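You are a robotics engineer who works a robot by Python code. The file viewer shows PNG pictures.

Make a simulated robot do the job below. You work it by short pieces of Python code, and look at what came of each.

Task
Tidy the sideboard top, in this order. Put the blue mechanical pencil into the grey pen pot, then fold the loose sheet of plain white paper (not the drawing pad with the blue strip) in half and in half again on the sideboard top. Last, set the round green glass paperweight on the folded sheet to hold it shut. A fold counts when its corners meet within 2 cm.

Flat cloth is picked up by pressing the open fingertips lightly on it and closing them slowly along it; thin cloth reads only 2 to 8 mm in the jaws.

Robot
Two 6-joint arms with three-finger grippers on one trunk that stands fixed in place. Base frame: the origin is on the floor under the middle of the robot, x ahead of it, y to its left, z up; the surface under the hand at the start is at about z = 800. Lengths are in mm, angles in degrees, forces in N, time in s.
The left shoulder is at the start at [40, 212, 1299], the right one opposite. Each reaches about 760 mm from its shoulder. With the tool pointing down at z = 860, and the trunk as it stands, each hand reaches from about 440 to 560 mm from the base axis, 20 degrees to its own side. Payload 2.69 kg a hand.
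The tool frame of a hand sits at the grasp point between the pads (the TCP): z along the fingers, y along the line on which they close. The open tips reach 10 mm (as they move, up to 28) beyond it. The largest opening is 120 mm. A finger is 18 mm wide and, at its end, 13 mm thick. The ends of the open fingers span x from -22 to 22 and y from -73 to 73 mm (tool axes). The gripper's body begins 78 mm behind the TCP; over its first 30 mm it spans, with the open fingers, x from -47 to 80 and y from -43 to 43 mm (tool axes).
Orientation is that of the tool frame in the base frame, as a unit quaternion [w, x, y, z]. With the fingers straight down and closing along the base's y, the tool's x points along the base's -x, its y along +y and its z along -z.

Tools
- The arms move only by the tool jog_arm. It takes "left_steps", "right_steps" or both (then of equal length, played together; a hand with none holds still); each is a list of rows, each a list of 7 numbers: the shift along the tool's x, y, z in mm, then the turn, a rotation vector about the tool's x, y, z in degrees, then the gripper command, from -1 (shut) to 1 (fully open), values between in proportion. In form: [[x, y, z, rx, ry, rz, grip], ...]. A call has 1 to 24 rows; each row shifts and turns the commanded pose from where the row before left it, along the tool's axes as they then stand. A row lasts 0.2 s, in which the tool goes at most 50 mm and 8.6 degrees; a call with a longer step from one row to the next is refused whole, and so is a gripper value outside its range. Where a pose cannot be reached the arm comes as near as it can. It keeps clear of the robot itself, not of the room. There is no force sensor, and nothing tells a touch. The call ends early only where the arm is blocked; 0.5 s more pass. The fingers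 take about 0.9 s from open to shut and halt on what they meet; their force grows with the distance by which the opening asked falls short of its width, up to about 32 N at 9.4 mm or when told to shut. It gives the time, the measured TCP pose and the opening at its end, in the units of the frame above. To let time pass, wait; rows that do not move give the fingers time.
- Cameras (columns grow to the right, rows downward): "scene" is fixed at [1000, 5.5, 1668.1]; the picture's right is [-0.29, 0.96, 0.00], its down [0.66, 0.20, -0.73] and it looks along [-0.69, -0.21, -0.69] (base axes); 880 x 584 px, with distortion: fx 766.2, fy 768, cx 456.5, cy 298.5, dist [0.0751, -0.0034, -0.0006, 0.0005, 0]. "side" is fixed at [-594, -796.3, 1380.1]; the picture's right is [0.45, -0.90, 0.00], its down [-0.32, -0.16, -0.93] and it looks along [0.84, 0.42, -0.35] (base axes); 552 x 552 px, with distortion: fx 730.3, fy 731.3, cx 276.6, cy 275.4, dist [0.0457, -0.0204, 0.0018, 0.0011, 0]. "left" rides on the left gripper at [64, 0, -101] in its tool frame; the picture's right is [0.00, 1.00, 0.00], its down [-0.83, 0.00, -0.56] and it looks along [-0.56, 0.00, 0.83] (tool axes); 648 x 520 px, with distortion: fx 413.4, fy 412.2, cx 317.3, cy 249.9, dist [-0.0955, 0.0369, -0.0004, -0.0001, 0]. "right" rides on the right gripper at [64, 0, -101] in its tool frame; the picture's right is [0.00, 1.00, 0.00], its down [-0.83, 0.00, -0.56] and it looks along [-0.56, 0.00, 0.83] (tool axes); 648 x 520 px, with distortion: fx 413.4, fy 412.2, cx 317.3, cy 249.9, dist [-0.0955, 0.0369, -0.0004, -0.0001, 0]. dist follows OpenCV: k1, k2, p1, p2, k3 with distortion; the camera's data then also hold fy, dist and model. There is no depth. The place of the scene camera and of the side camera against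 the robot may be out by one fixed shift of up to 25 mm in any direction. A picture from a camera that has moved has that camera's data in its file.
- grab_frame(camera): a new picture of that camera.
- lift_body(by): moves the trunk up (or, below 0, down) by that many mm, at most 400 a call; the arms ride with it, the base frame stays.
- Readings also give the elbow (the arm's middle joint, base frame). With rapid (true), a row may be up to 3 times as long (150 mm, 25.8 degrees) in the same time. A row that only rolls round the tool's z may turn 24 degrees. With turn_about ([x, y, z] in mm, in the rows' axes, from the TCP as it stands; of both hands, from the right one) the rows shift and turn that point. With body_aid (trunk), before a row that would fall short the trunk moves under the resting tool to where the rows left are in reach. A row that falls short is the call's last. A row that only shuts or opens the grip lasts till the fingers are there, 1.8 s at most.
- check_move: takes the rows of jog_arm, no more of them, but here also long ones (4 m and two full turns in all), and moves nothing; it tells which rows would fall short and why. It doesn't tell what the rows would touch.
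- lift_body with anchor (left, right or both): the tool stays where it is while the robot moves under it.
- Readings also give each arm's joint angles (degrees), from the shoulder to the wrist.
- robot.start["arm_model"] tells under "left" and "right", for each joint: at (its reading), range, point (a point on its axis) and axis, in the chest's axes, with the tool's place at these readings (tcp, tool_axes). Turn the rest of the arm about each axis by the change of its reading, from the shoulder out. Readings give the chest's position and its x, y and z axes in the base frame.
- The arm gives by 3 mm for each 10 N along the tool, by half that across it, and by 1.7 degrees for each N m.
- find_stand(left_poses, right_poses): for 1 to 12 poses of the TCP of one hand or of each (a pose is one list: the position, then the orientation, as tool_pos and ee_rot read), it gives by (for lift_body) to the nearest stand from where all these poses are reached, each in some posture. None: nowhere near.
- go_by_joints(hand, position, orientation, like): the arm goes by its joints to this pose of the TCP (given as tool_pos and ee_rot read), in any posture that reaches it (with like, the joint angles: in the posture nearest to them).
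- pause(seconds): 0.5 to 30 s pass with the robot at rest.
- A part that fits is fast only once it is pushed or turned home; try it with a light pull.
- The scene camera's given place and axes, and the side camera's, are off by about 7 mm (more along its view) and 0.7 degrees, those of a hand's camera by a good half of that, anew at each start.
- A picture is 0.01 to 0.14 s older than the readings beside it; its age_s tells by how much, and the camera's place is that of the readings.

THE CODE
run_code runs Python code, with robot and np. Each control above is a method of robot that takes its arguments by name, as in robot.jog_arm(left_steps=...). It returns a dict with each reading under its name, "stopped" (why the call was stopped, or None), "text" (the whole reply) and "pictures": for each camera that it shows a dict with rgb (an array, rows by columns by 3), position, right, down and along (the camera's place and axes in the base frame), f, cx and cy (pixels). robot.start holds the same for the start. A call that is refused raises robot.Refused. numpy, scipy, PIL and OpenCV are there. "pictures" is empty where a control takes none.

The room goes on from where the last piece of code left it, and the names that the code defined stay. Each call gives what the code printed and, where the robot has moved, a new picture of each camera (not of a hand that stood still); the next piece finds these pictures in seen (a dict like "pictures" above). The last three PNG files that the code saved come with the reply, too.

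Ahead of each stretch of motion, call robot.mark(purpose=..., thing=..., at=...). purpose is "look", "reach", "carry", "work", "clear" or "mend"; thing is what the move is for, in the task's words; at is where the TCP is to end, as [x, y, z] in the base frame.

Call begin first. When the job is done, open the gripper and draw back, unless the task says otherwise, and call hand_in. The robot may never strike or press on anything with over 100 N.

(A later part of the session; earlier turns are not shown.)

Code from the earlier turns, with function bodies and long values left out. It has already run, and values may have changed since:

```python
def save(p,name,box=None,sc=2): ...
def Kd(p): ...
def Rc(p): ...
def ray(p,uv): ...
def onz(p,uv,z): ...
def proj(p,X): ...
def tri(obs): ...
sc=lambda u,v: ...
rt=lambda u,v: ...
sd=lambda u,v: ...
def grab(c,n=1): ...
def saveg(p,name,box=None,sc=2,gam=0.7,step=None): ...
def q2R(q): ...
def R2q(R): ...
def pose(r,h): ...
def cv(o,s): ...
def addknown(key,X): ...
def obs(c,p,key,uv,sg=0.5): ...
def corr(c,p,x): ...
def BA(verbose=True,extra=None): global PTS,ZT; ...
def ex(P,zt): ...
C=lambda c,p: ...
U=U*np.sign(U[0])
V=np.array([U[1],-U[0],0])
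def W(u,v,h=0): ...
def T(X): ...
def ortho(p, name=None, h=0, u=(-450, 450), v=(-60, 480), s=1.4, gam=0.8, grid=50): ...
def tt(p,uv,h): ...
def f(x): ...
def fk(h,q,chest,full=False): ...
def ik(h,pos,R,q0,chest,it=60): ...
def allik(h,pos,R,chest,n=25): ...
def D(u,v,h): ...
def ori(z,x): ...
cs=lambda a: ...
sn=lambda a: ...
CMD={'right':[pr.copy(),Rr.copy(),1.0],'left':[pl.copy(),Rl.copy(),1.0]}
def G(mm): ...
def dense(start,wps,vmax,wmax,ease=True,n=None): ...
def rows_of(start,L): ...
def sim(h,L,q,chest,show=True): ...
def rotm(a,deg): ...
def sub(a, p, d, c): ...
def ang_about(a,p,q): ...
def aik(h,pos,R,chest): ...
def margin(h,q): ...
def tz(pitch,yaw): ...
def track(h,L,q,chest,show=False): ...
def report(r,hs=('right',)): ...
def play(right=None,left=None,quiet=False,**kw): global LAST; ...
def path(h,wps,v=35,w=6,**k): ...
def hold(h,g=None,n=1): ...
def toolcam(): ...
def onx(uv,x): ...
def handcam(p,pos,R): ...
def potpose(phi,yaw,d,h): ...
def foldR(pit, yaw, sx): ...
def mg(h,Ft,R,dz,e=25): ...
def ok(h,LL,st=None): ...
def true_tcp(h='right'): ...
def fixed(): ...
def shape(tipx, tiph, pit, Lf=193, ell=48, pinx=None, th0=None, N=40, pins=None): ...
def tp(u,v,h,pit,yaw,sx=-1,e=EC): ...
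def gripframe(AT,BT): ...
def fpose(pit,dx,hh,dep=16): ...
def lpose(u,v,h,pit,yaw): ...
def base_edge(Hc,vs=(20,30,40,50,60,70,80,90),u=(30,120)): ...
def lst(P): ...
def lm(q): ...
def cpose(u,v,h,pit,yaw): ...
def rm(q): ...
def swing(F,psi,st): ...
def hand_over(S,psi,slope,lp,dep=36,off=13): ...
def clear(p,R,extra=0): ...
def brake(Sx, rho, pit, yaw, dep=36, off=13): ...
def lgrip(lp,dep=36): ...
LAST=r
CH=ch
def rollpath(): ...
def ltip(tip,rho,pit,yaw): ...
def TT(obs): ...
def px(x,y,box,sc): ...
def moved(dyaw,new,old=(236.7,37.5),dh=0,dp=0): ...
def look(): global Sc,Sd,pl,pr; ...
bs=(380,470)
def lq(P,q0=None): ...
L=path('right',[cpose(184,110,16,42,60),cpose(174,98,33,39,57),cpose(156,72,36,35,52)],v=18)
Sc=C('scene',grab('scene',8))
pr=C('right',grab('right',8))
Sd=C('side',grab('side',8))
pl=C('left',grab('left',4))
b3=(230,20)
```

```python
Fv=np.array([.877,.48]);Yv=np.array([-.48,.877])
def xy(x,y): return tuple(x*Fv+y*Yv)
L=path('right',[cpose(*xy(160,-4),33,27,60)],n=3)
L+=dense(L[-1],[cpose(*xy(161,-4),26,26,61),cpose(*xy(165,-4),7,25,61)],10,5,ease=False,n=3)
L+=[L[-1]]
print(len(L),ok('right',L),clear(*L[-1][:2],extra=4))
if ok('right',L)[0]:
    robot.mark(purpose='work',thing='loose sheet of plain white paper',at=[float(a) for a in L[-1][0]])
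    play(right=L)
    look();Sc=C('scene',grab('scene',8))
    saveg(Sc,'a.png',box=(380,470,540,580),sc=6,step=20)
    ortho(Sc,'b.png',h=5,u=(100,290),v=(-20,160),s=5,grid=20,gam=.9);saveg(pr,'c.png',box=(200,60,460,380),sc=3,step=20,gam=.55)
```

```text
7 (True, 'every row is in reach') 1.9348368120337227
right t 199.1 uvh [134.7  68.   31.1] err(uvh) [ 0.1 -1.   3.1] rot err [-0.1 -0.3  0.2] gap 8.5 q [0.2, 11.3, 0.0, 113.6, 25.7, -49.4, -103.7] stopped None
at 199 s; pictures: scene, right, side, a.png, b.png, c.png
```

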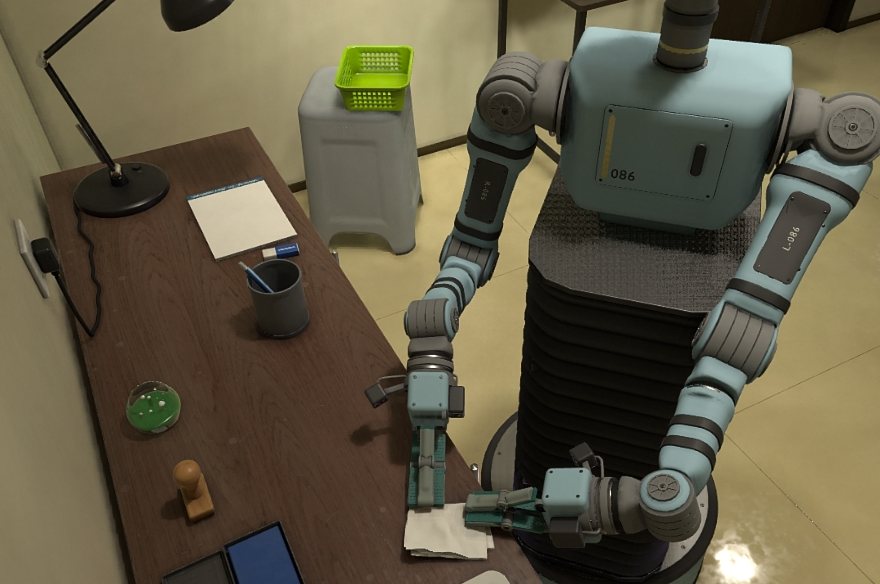

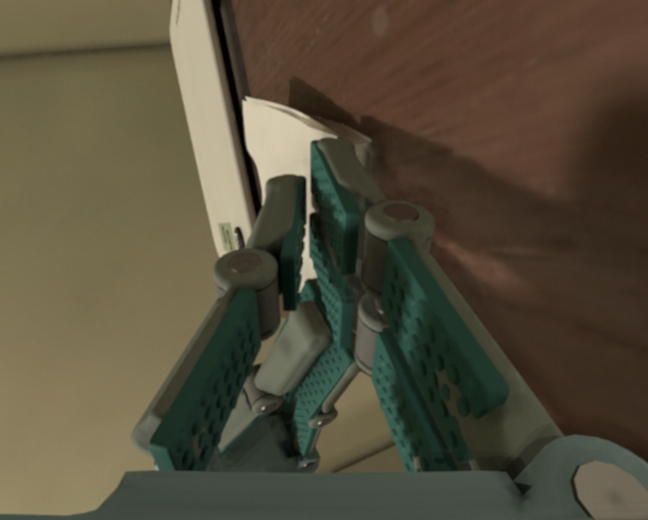

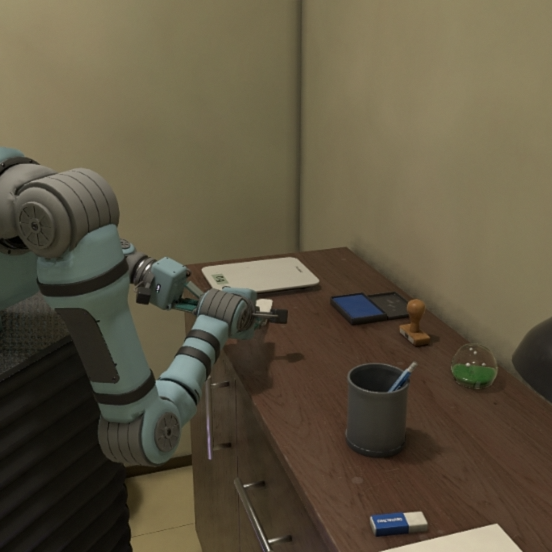

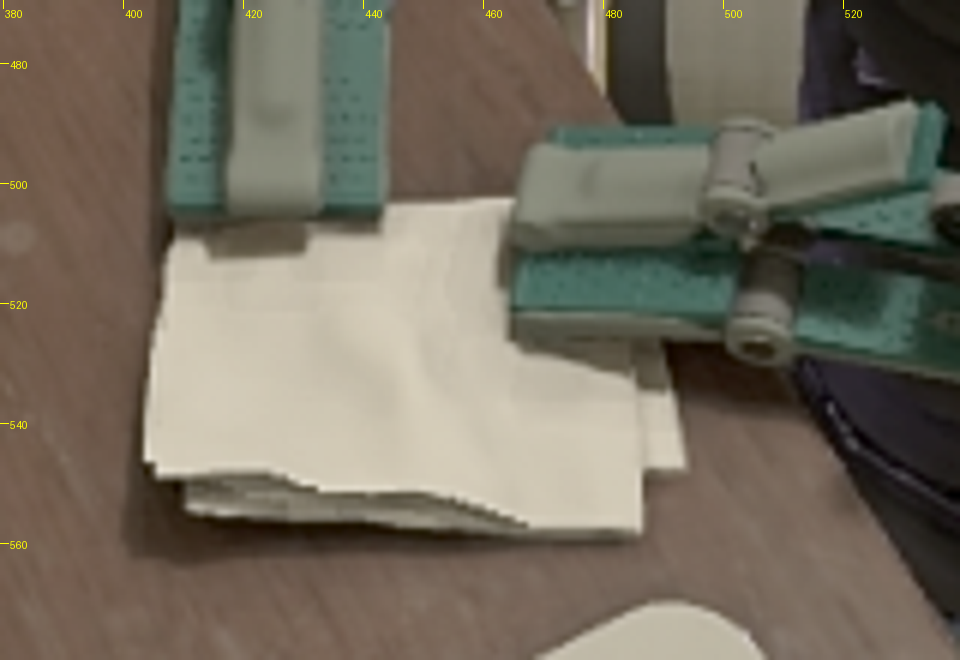

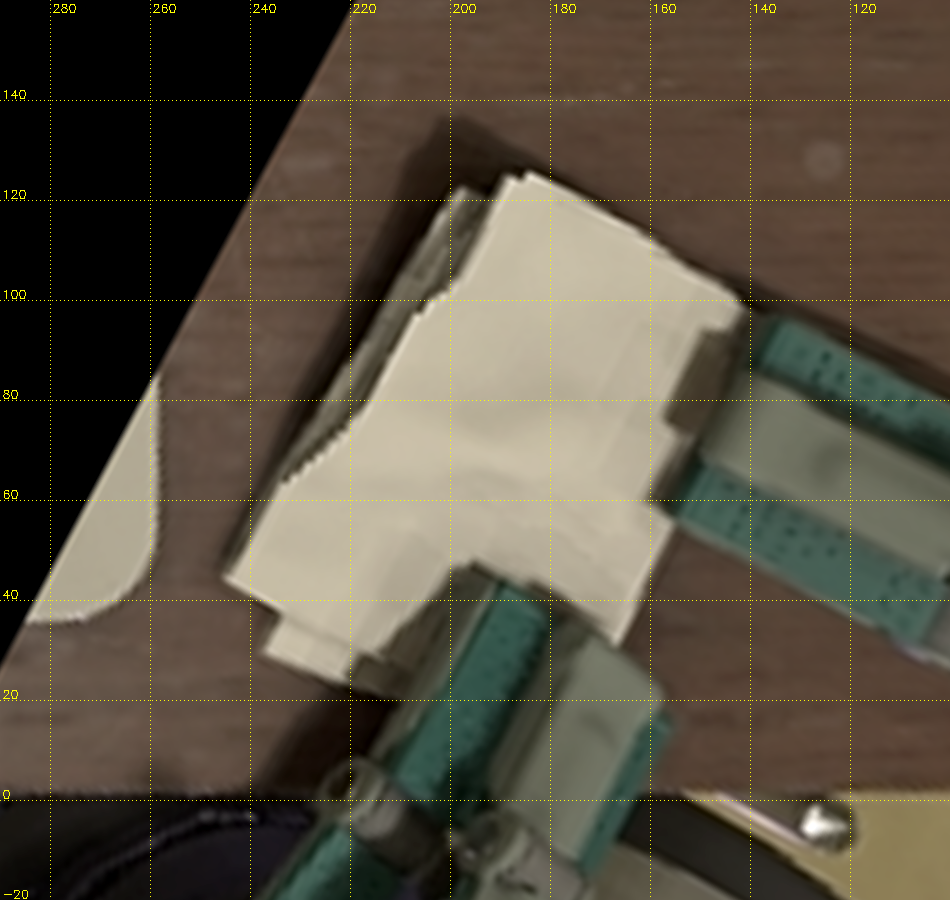

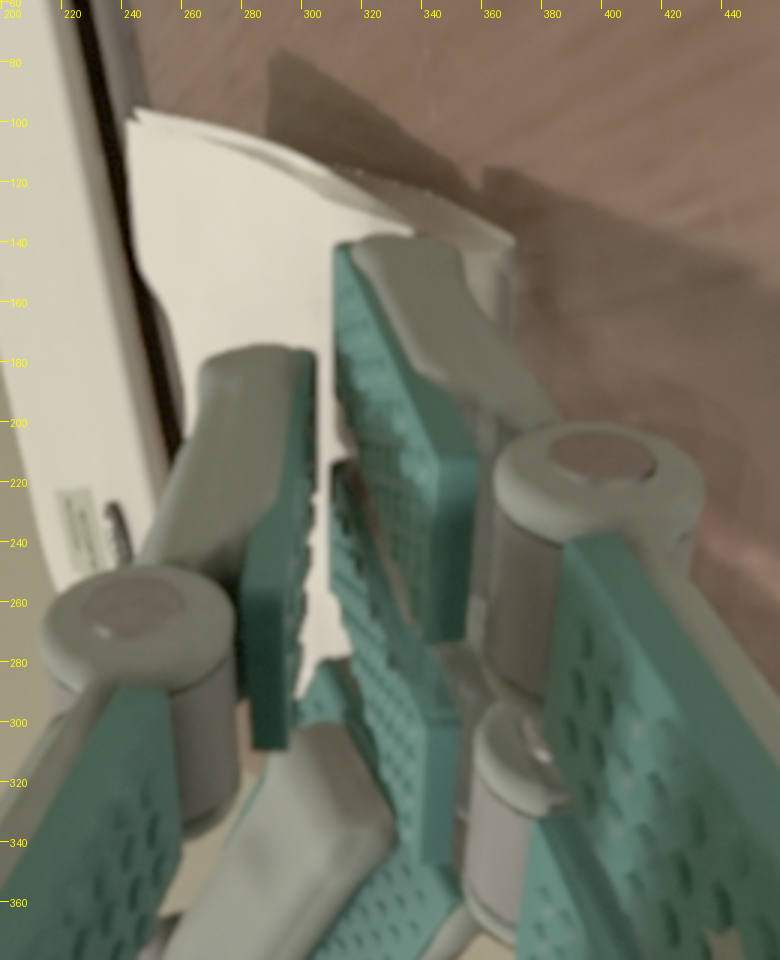

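```python
pr=C('right',grab('right',8));Sd=C('side',grab('side',8));pl=C('left',grab('left',4))
b3=(200,60)
print('flap outer',TT([(Sc,px(144,461,bs,6)),(pr,px(126,120,b3,3))]))
print('flap inner',TT([(Sc,px(156,478,bs,6)),(pr,px(135,108,b3,3))]))
print('base open',[tt(Sc,px(186,511,bs,6),h) for h in (3,10,18)])
print('spine',tt(Sc,px(641,534,bs,6),5),tt(Sc,px(686,469,bs,6),3))
print('crease open',tt(pr,px(515,241,b3,3),3),tt(pr,px(515,241,b3,3),7))
saveg(pr,'a.png',box=(230,70,390,190),sc=6,step=10,gam=.7)
saveg(Sc,'b.png',box=(395,525,505,570),sc=9,step=10,gam=.7)
saveg(pl,'c.png',box=(170,70,400,260),sc=4.5,step=10,gam=.7)
```

```text
flap outer (array([196.4, 127.1,  26.2]), [2.8, 2.8])
flap inner (array([199.3, 127.7,  24. ]), [1.1, 1.1])
base open [array([197.1, 122.5,   3. ]), array([200.8, 123.8,  10. ]), array([205. , 125.4,  18. ])]
spine [245.5  44.5   5. ] [236.7  29.    3. ]
crease open [138.6  92.4   3. ] [131.9  91.6   7. ]
at 199 s; pictures: a.png, b.png, c.png
```

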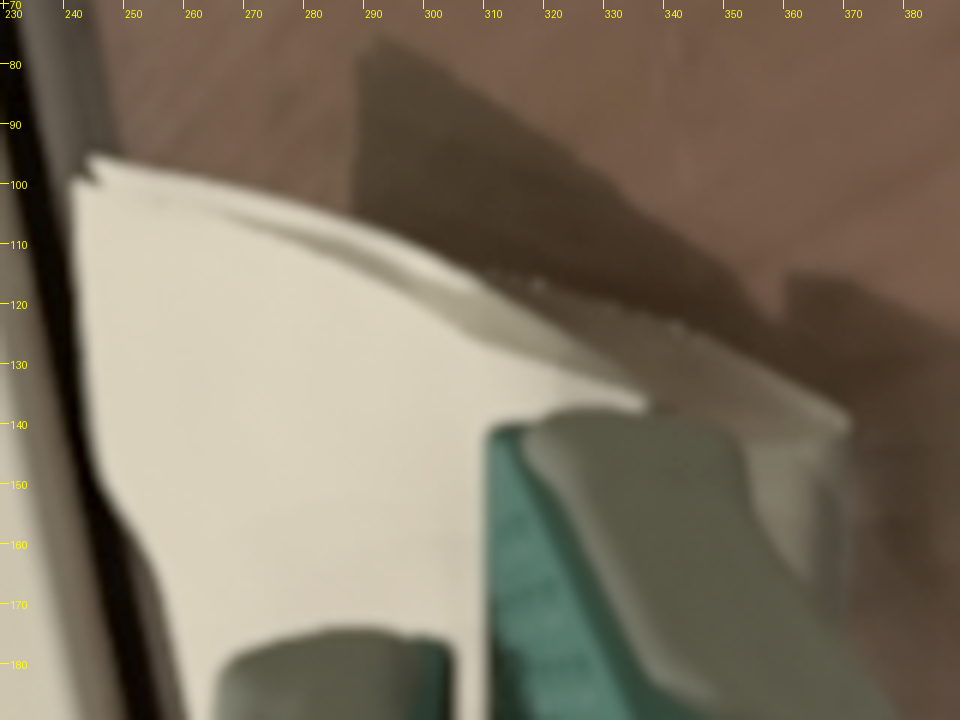

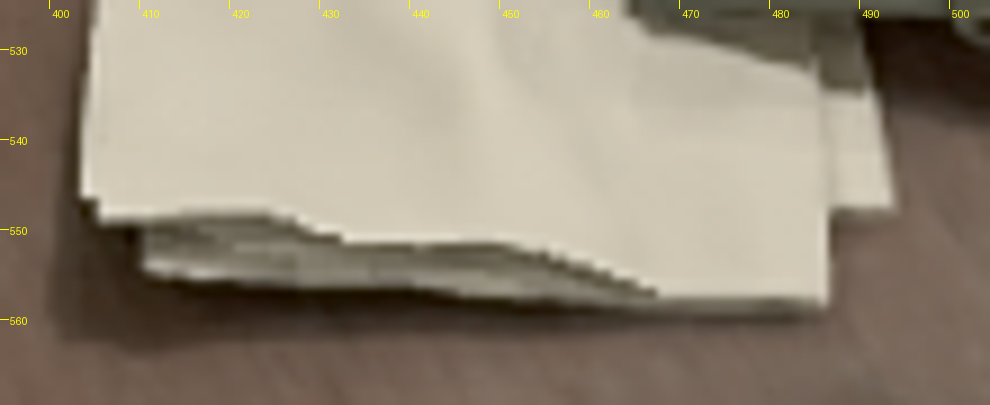

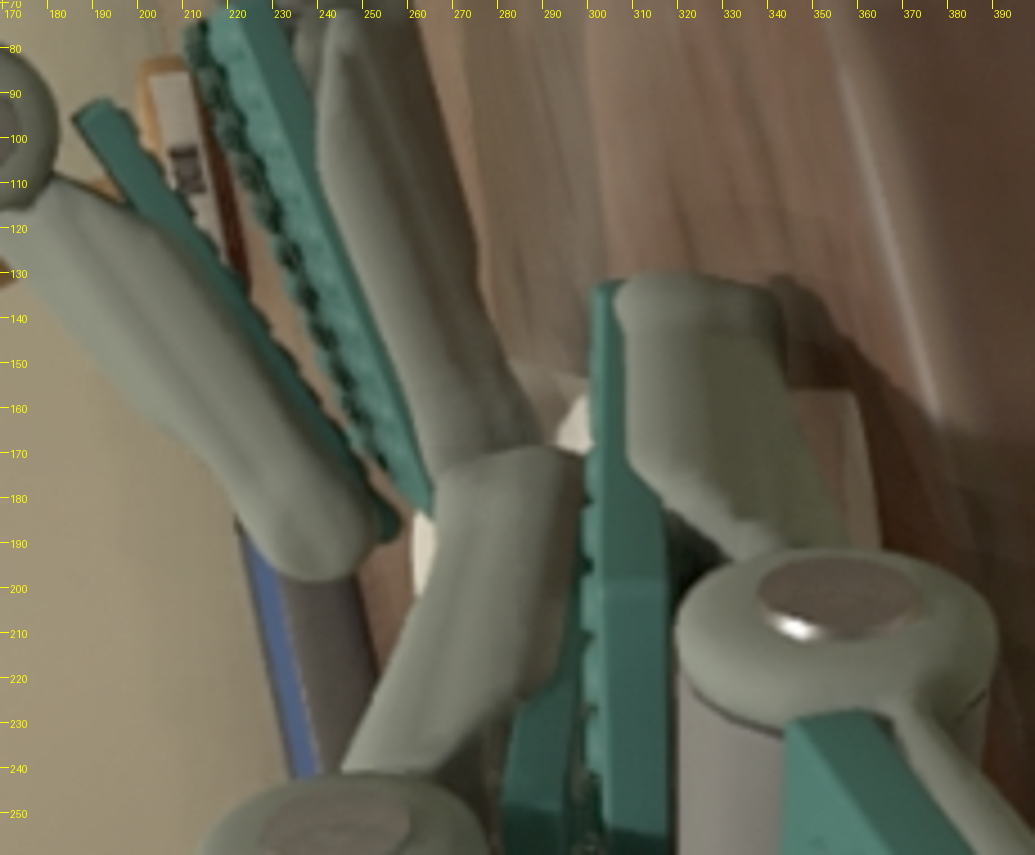

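```python
def ony(p,uv,y):
    o,d=ray(p,uv);o=T(o);d=np.array([d@U,d@V,d[2]]);t=(y-o[:2]@Yv)/(d[:2]@Yv);X=o+t*d;return np.round([X[:2]@Fv,X[2]],1)
for uv in [(241.5,99),(275,109),(305,125),(337,137),(371,140),(345,125),(319,117),(244,95),(290,107),(368,146),(352,146)]:
    print(uv,ony(pr,uv,14),ony(pr,uv,18))
def rot2(p,c,a):
    r=np.array(p)-c;return tuple(c+np.array([r[0]*cs(a)+r[1]*sn(a),-r[0]*sn(a)+r[1]*cs(a)]))
c0=np.array([135,92.]);s0=(213.5,42.6)
for pit in (18,22,26):
    for y0 in (-40,-43,-46):
        print(pit,y0,lq(lpose(*s0,6,pit,y0)),lq(lpose(*rot2(s0,c0,10),6,pit,y0+9)),round(clear(*lpose(*s0,12,pit,y0)),1))
```

```text
(241.5, 99) [235.3  25.6] [219.2  29.9]
(275, 109) [214.1  18. ] [199.9  23. ]
(305, 125) [189.9  15.5] [177.9  20.7]
(337, 137) [173.9  11.1] [163.3  16.7]
(371, 140) [167.    2.3] [157.1   8.7]
(345, 125) [184.4   2.5] [172.9   8.9]
(319, 117) [197.    6.8] [184.3  12.7]
(244, 95) [241.9  22.6] [225.2  27.1]
(290, 107) [214.5  11.4] [200.2  17. ]
(368, 146) [162.5   6.1] [153.   12.2]
(352, 146) [164.4  10.8] [154.7  16.4]
18 -40 None [ 34.1 -14.8   0.   54.8  58.5 -68.7   7. ] 10.4
18 -43 None [ 37.5 -13.9   0.   49.   60.8 -70.2   3.8] 10.4
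18 -46 None [ 41.4 -13.1   0.   41.9  63.1 -71.4  -0.2] -2.4
22 -40 None [ 34.5 -15.9   0.   57.4  52.3 -70.5  11.6] 10.3
22 -43 None [ 37.6 -15.    0.   52.1  54.7 -71.7   8.5] 10.3
22 -46 None [ 41.2 -14.2   0.   45.8  56.9 -72.7   4.8] 0.5
26 -40 [ 54.2 -14.    0.   23.8  57.9 -69.2  -2.4] [ 35.2 -17.1   0.   59.3  46.5 -72.4  15.5] 10.2
26 -43 None [ 38.1 -16.2   0.   54.4  48.8 -73.5  12.5] 3.5
26 -46 None [ 41.4 -15.4   0.   48.6  51.1 -74.3   9.1] 3.5
at 199 s; pictures: none, as the robot has not moved
```

```python
for s0 in [(213,40),(210,36.5)]:
  for pit in (16,20,24):
    for y0 in (-35,-38,-41):
        A=lpose(*s0,6,pit,y0);B=lpose(*rot2(s0,c0,10),6,pit,y0+8)
        L=path('left',[lpose(183,25,22,20,-41),lpose(*s0,24,pit,y0),A,B],v=20)
        o=ok('left',L)
        print(s0,pit,y0,lq(A),lq(B),round(clear(*lpose(*s0,12,pit,y0)),1),o[0],o[1][27:120] if not o[0] else '')
```

```text
(213, 40) 16 -35 [ 44.7 -12.5   0.   33.8  67.9 -67.5  -5.2] [ 29.3 -15.5   0.   61.   58.4 -66.    8.6] 10.5 False  row 7 (row 7: the arm would meet the robot's body; short by 8.0 mm and 2.0 degrees; the last
(213, 40) 16 -38 None [ 32.2 -14.5   0.   56.2  60.7 -67.8   6. ] 10.5 True 
(213, 40) 16 -41 None [ 35.5 -13.6   0.   50.7  62.9 -69.4   2.9] 10.5 False  row 4 (row 4: the arm is stretched; short by 6.0 mm and 1.0 degrees; another posture of the 
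(213, 40) 20 -35 [ 43.8 -13.5   0.   39.2  61.1 -68.7   1.1] [ 29.7 -16.7   0.   63.5  52.  -67.9  13.4] 10.4 False  row 6, 7 (row 6: the arm would meet the robot's body; short by 3.0 mm and 1.0 degrees; no cl
(213, 40) 20 -38 [ 49.5 -12.8   0.   28.1  64.4 -68.9  -5.1] [ 32.5 -15.6   0.   59.1  54.4 -69.5  10.8] 10.4 False  row 7 (row 7: the arm would meet the robot's body; short by 5.0 mm and 1.0 degrees; the last
(213, 40) 20 -41 None [ 35.6 -14.7   0.   54.   56.7 -71.    7.8] 10.4 True 
(213, 40) 24 -35 [ 43.7 -14.6   0.   42.7  54.8 -70.1   6.2] [ 30.5 -17.9   0.   65.4  45.9 -70.1  17.5] 10.3 False  row 6, 7 (row 6: the arm would meet the robot's body; short by 6.0 mm and 2.0 degrees; the l
(213, 40) 24 -38 [ 48.3 -13.9   0.   33.9  57.7 -70.3   1.2] [ 33.1 -16.9   0.   61.2  48.3 -71.5  14.9] 10.3 False  row 7 (row 7: the arm would meet the robot's body; short by 7.0 mm and 2.0 degrees; the last
(213, 40) 24 -41 None [ 36.  -15.9   0.   56.5  50.7 -72.7  12. ] 10.3 True 
(210, 36.5) 16 -35 [ 42.5 -12.7   0.   37.9  66.7 -68.4  -3.2] [ 28.1 -15.8   0.   62.8  57.7 -66.5   9.2] 10.5 False  row 7 (row 7: the arm would meet the robot's body; short by 7.0 mm and 2.0 degrees; no clear
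(210, 36.5) 16 -38 [ 48.8 -12.    0.   25.8  70.1 -69.   -9.9] [ 31.  -14.8   0.   58.3  60.  -68.3   6.7] 10.5 False  row 7 (row 7: the arm would meet the robot's body; short by 4.0 mm and 1.0 degrees; the last
(210, 36.5) 16 -41 None [ 34.2 -13.9   0.   53.   62.2 -70.    3.8] 10.5 False  row 4 (row 4: the arm is stretched; short by 4.0 mm and 0.0 degrees; another posture of the 
(210, 36.5) 20 -35 [ 41.9 -13.7   0.   42.6  60.1 -69.6   2.6] [ 28.6 -17.    0.   65.4  51.3 -68.5  13.9] 10.4 False  row 6, 7 (row 6: the arm would meet the robot's body; short by 5.0 mm and 2.0 degrees; no cl
(210, 36.5) 20 -38 [ 46.8 -13.    0.   33.5  62.9 -70.3  -2.5] [ 31.3 -15.9   0.   61.1  53.7 -70.1  11.4] 10.4 False  row 7 (row 7: the arm would meet the robot's body; short by 7.0 mm and 2.0 degrees; the last
(210, 36.5) 20 -41 None [ 34.3 -15.    0.   56.3  56.  -71.6   8.6] 10.4 True 
(210, 36.5) 24 -35 [ 42.  -14.8   0.   45.9  54.  -71.1   7.4] [ 29.4 -18.3   0.   67.2  45.3 -70.8  17.9] 10.3 False  row 6, 7 (row 6: the arm would meet the robot's body; short by 8.0 mm and 3.0 degrees; the l
(210, 36.5) 24 -38 [ 46.1 -14.1   0.   38.1  56.5 -71.6   3. ] [ 32.  -17.2   0.   63.2  47.7 -72.1  15.4] 10.3 False  row 6, 7 (row 6: the arm would meet the robot's body; short by 3.0 mm and 1.0 degrees; no cl
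(210, 36.5) 24 -41 [ 52.2 -13.4   0.   26.3  59.8 -71.1  -3.5] [ 34.8 -16.2   0.   58.6  50.  -73.4  12.7] 10.3 False  row 7 (row 7: the arm would meet the robot's body; short by 5.0 mm and 1.0 degrees; the last
at 199 s; pictures: scene, side
```

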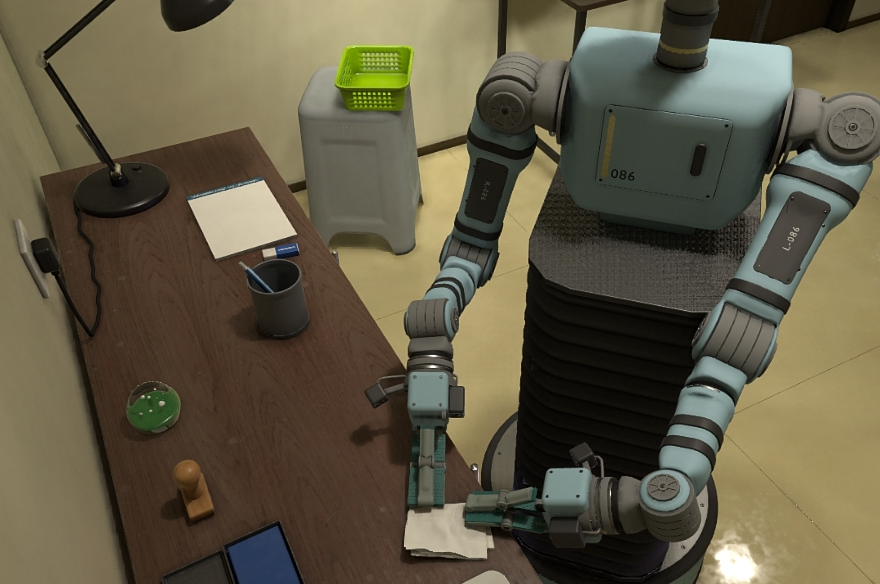

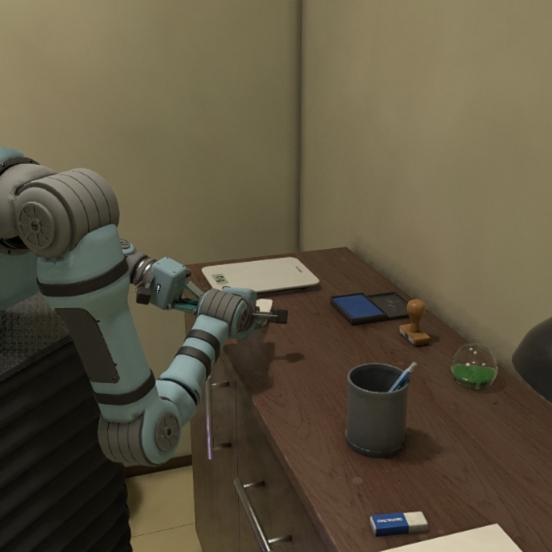

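```python
def cp0(u,v,h,pit,yaw):
    R=foldR(pit,yaw,-1);return (W(u,v,h+3)-R@np.array([0,6.5,18.4]),R)
Lr=path('right',[(*cp0(*xy(167.5,-4),9.5,38,61),-1)],n=4)
Ll=hold('left',n=4)
Ll+=dense(Ll[-1],[lpose(183,25,17,20,-41),lpose(198,32,25,19,-39),lpose(213,40,24,18,-37)],14,5)
print(ok('right',Lr),ok('left',Ll),len(Ll))
robot.mark(purpose='mend',thing='loose sheet of plain white paper',at=[float(a) for a in Ll[-1][0]])
play(right=Lr,left=Ll)
look();Sc=C('scene',grab('scene',8))
saveg(Sc,'a.png',box=(380,470,540,580),sc=6,step=20)
saveg(pl,'b.png',box=(150,0,450,330),sc=3,step=20,gam=.6);saveg(pr,'c.png',box=(200,60,460,380),sc=3,step=20,gam=.6)
```

```text
(True, 'every row is in reach') (True, 'every row is in reach') 9
right t 201.3 uvh [140.2  72.2  31.9] err(uvh) [0.6 0.4 2.9] rot err [-0.1 -0.6  0.3] gap 0.1 q [9.2, 9.2, 0.0, 114.2, 20.5, -71.4, -100.5] stopped None
left t 201.3 uvh [223.8  26.2  41.4] err(uvh) [ 1.2 -1.  -1.5] rot err [ 0.  -0.1  0.2] gap 0.0 q [46.1, -12.9, 0.0, 37.1, 64.1, -70.7, -0.3] stopped None
at 201 s; pictures: scene, right, left, side, a.png, b.png, c.png
```

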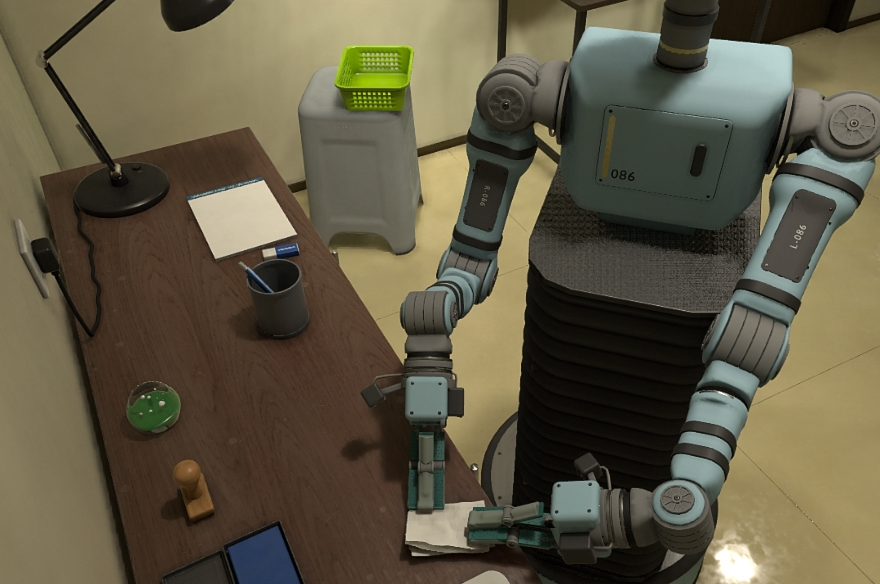

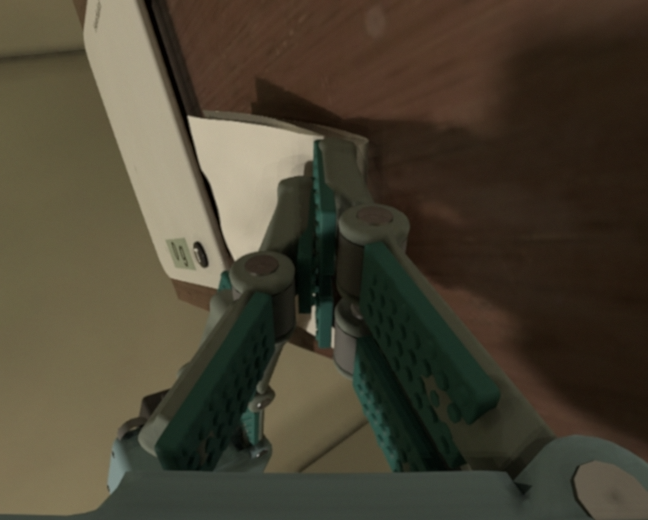

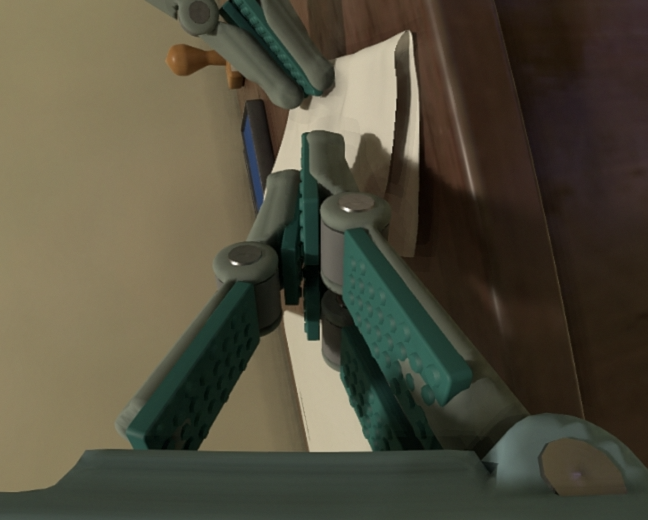

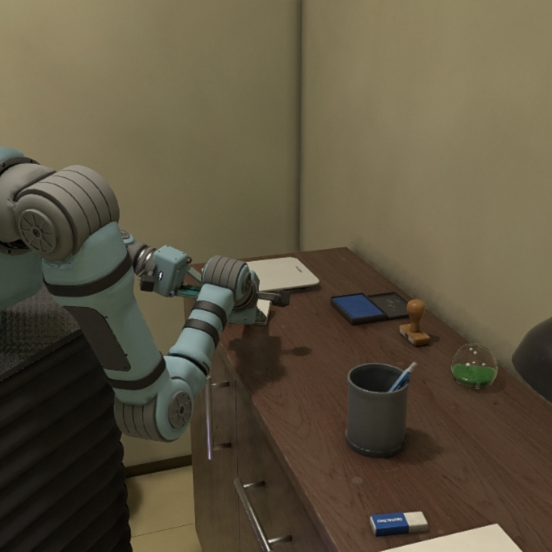

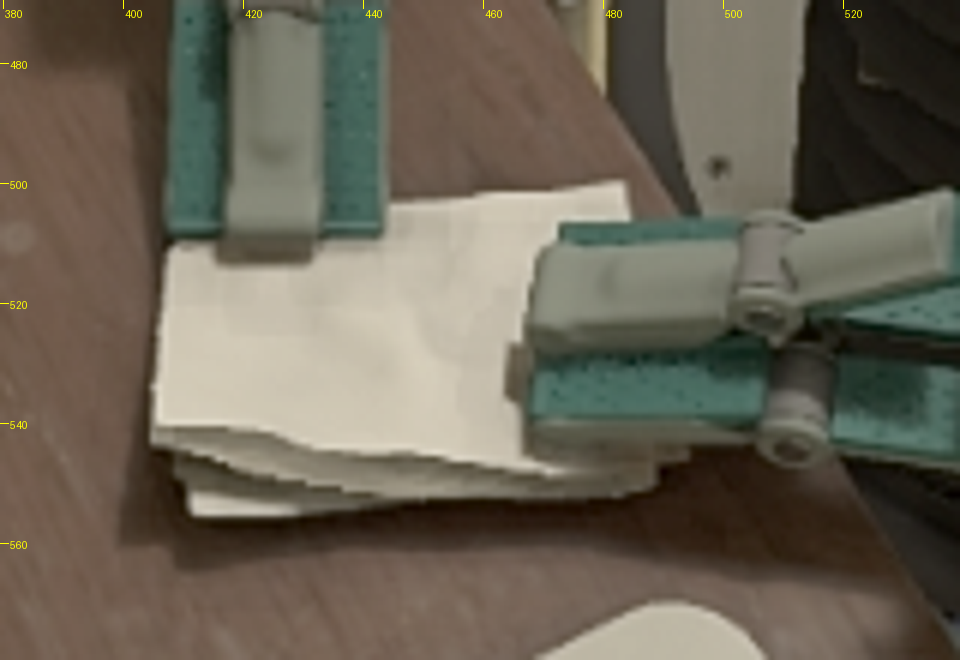

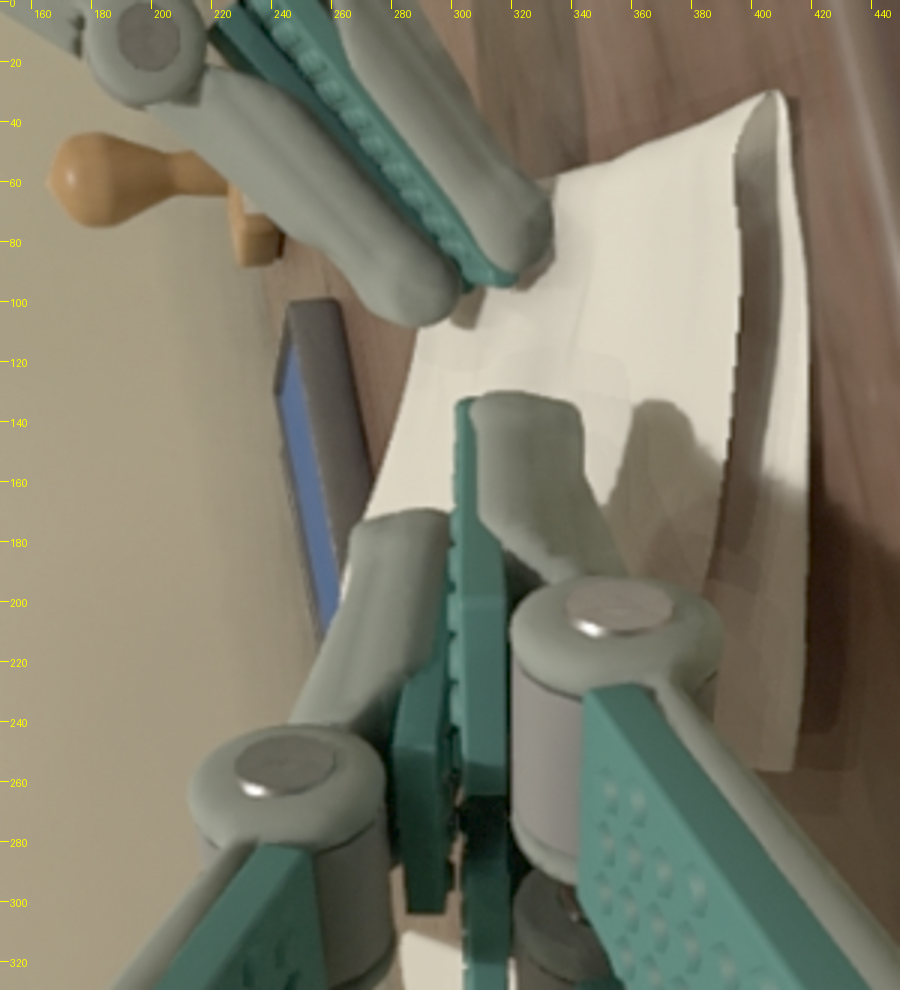

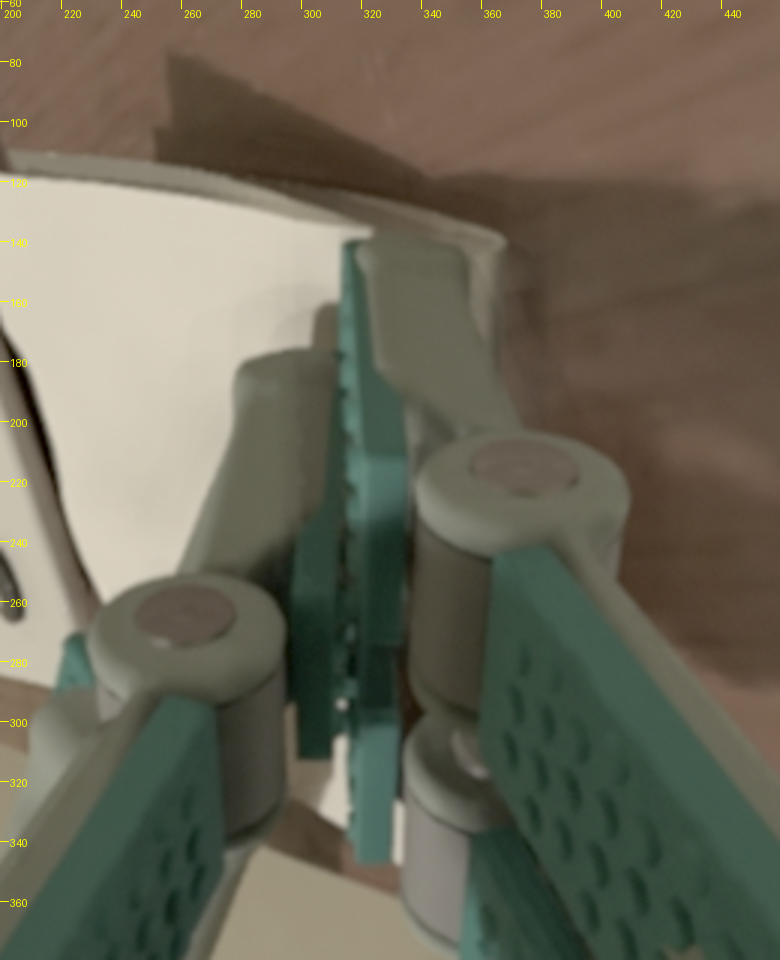

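```python
s0=(213,40);e0=rot2(s0,c0,10);print(e0)
def mid(t): return rot2(s0,c0,10*t)
L=dense(CMD['left'],[lpose(*mid(.1),14,18,-36.6),lpose(*mid(.35),8.5,18,-35.8),lpose(*mid(.7),7,18,-34.6),lpose(*mid(1),6,18,-33.6)],4.5,5)
print(len(L),ok('left',L))
if ok('left',L)[0]:
    robot.mark(purpose='mend',thing='loose sheet of plain white paper',at=[float(a) for a in L[-1][0]])
    play(left=L)
    look();Sc=C('scene',grab('scene',8))
    saveg(Sc,'a.png',box=(380,470,540,580),sc=6,step=20)
    saveg(pl,'b.png',box=(150,0,450,330),sc=3,step=20,gam=.6);ortho(Sc,'c.png',h=5,u=(100,290),v=(-20,160),s=5,grid=20,gam=.9)
```

```text
(np.float64(202.78529949627185), np.float64(27.24543898534462))
8 (True, 'every row is in reach')
left t 203.5 uvh [210.3  13.   22.2] err(uvh) [-1.3 -1.  -2.7] rot err [ 0.2 -0.3  0.3] gap 0.0 q [35.8, -14.3, 0.0, 51.6, 59.8, -69.9, 4.6] stopped None
at 203 s; pictures: scene, left, side, a.png, b.png, c.png
```

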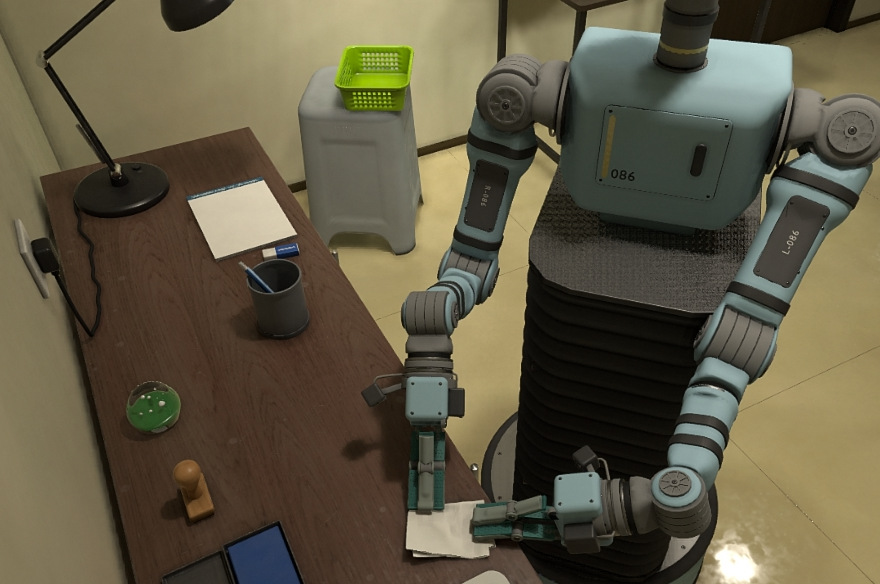

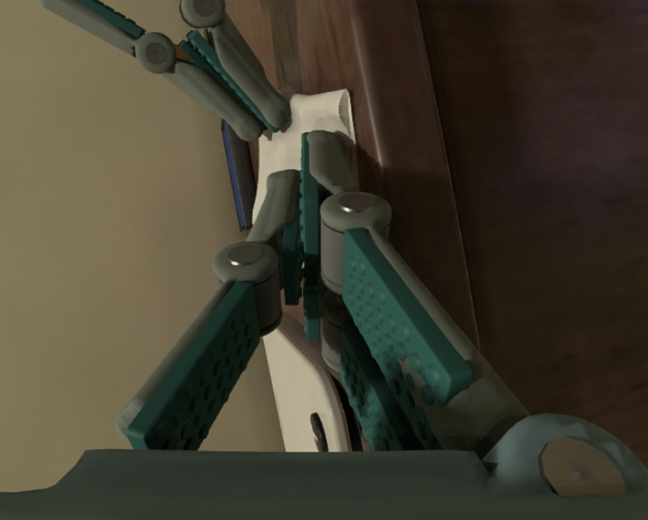

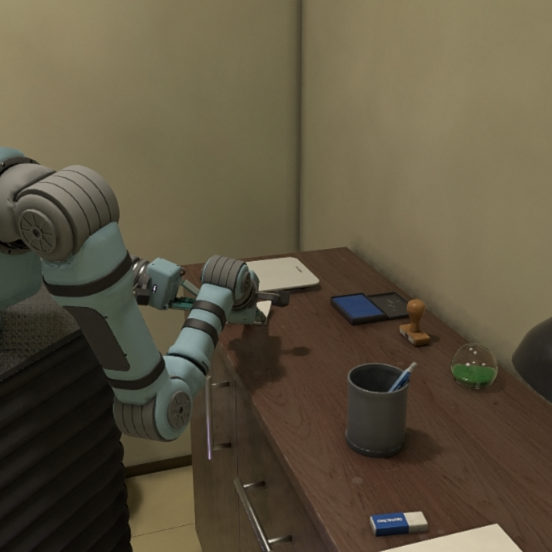

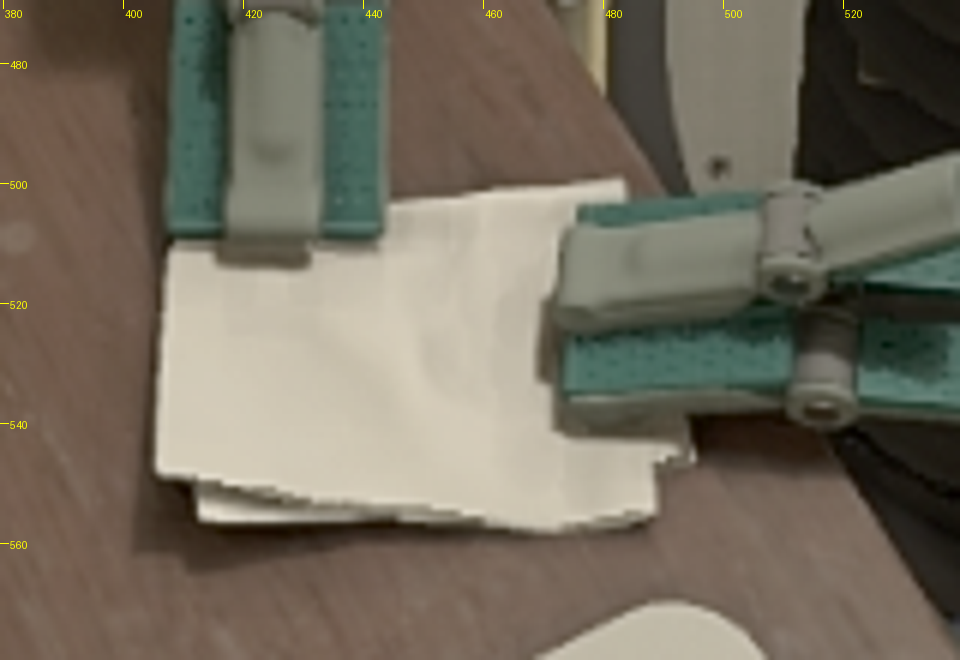

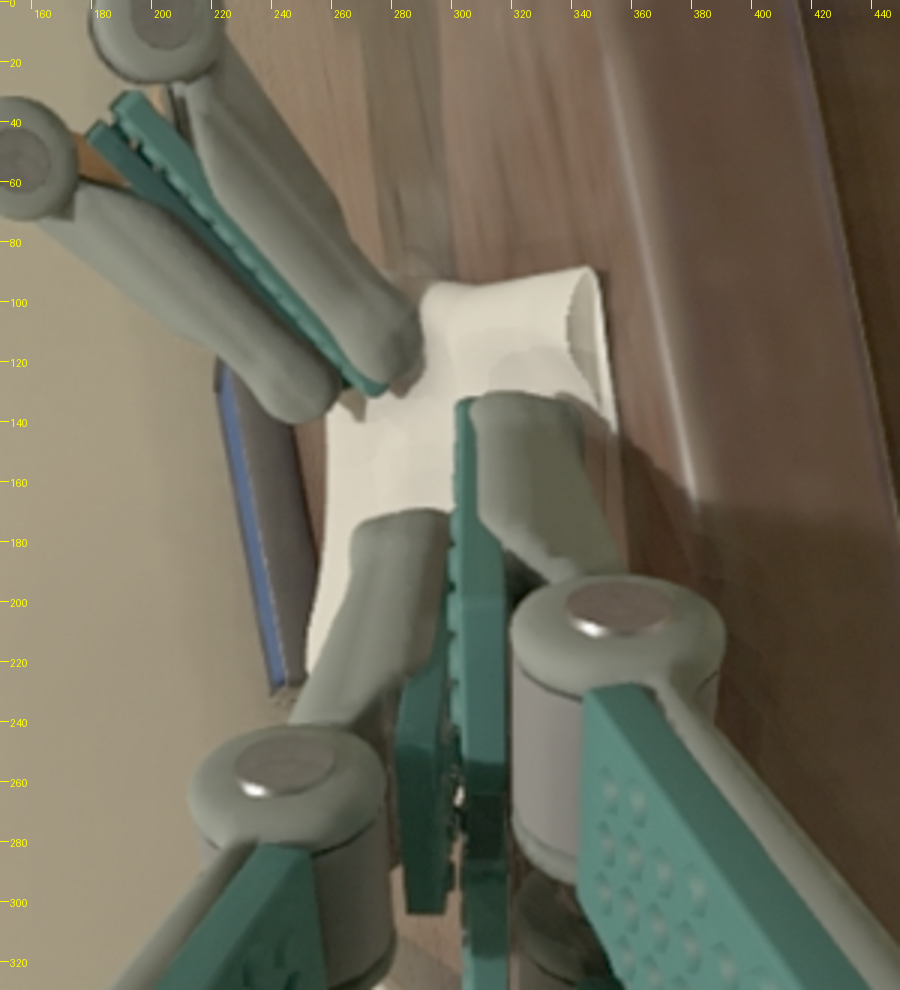

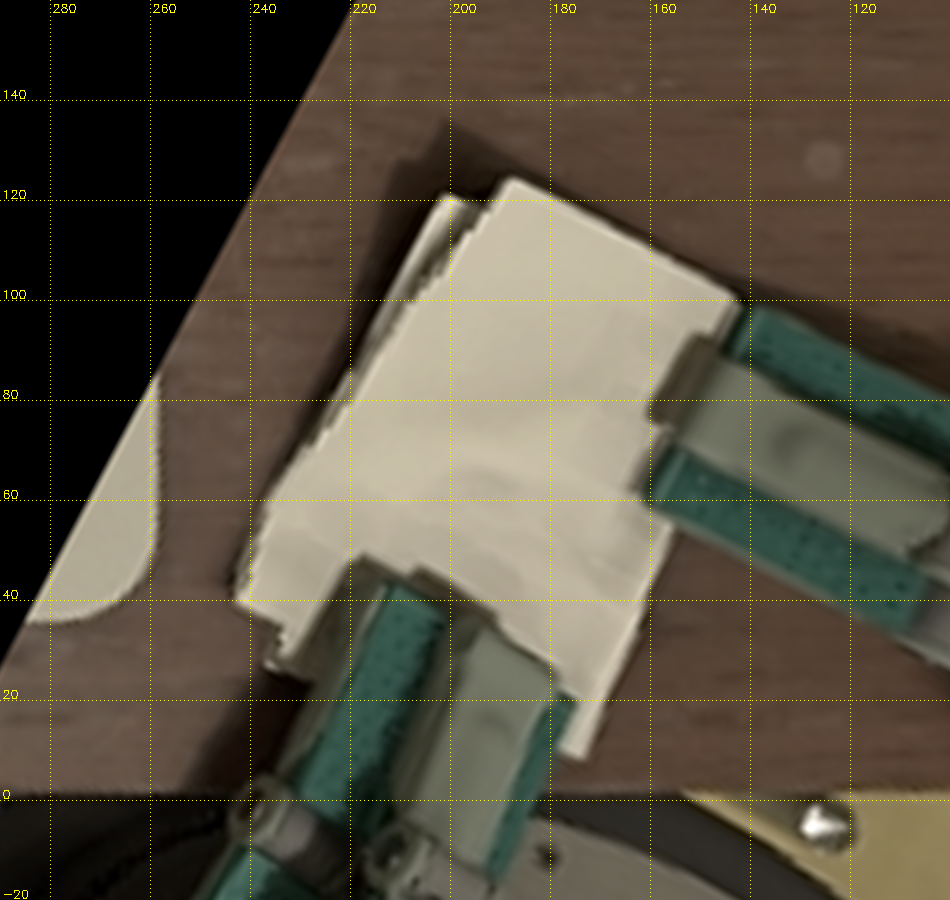

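```python
L=dense(CMD['left'],[lpose(*mid(.6),10,18,-35),lpose(*mid(0),8,18,-37),lpose(*mid(0),3.4,18,-37)],6,5,ease=False)
L+=[L[-1]]
L+=dense(L[-1],[lpose(*mid(.8),3.4,18,-34)],3.5,5,ease=False)
print(len(L),ok('left',L))
if ok('left',L)[0]:
    robot.mark(purpose='mend',thing='loose sheet of plain white paper',at=[float(a) for a in L[-1][0]])
    play(left=L)
    look();Sc=C('scene',grab('scene',8))
    saveg(Sc,'a.png',box=(380,470,540,580),sc=6,step=20)
    saveg(pl,'b.png',box=(150,0,450,330),sc=3,step=20,gam=.6);ortho(Sc,'c.png',h=5,u=(100,290),v=(-20,160),s=5,grid=20,gam=.9)
```

```text
9 (True, 'every row is in reach')
left t 205.7 uvh [214.2  16.3  22.2] err(uvh) [ 0.3 -0.1 -0.1] rot err [-0.1 -0.1  0.3] gap 0.0 q [37.9, -13.8, 0.0, 47.4, 61.4, -69.3, 2.7] stopped None
at 206 s; pictures: scene, left, side, a.png, b.png, c.png
```

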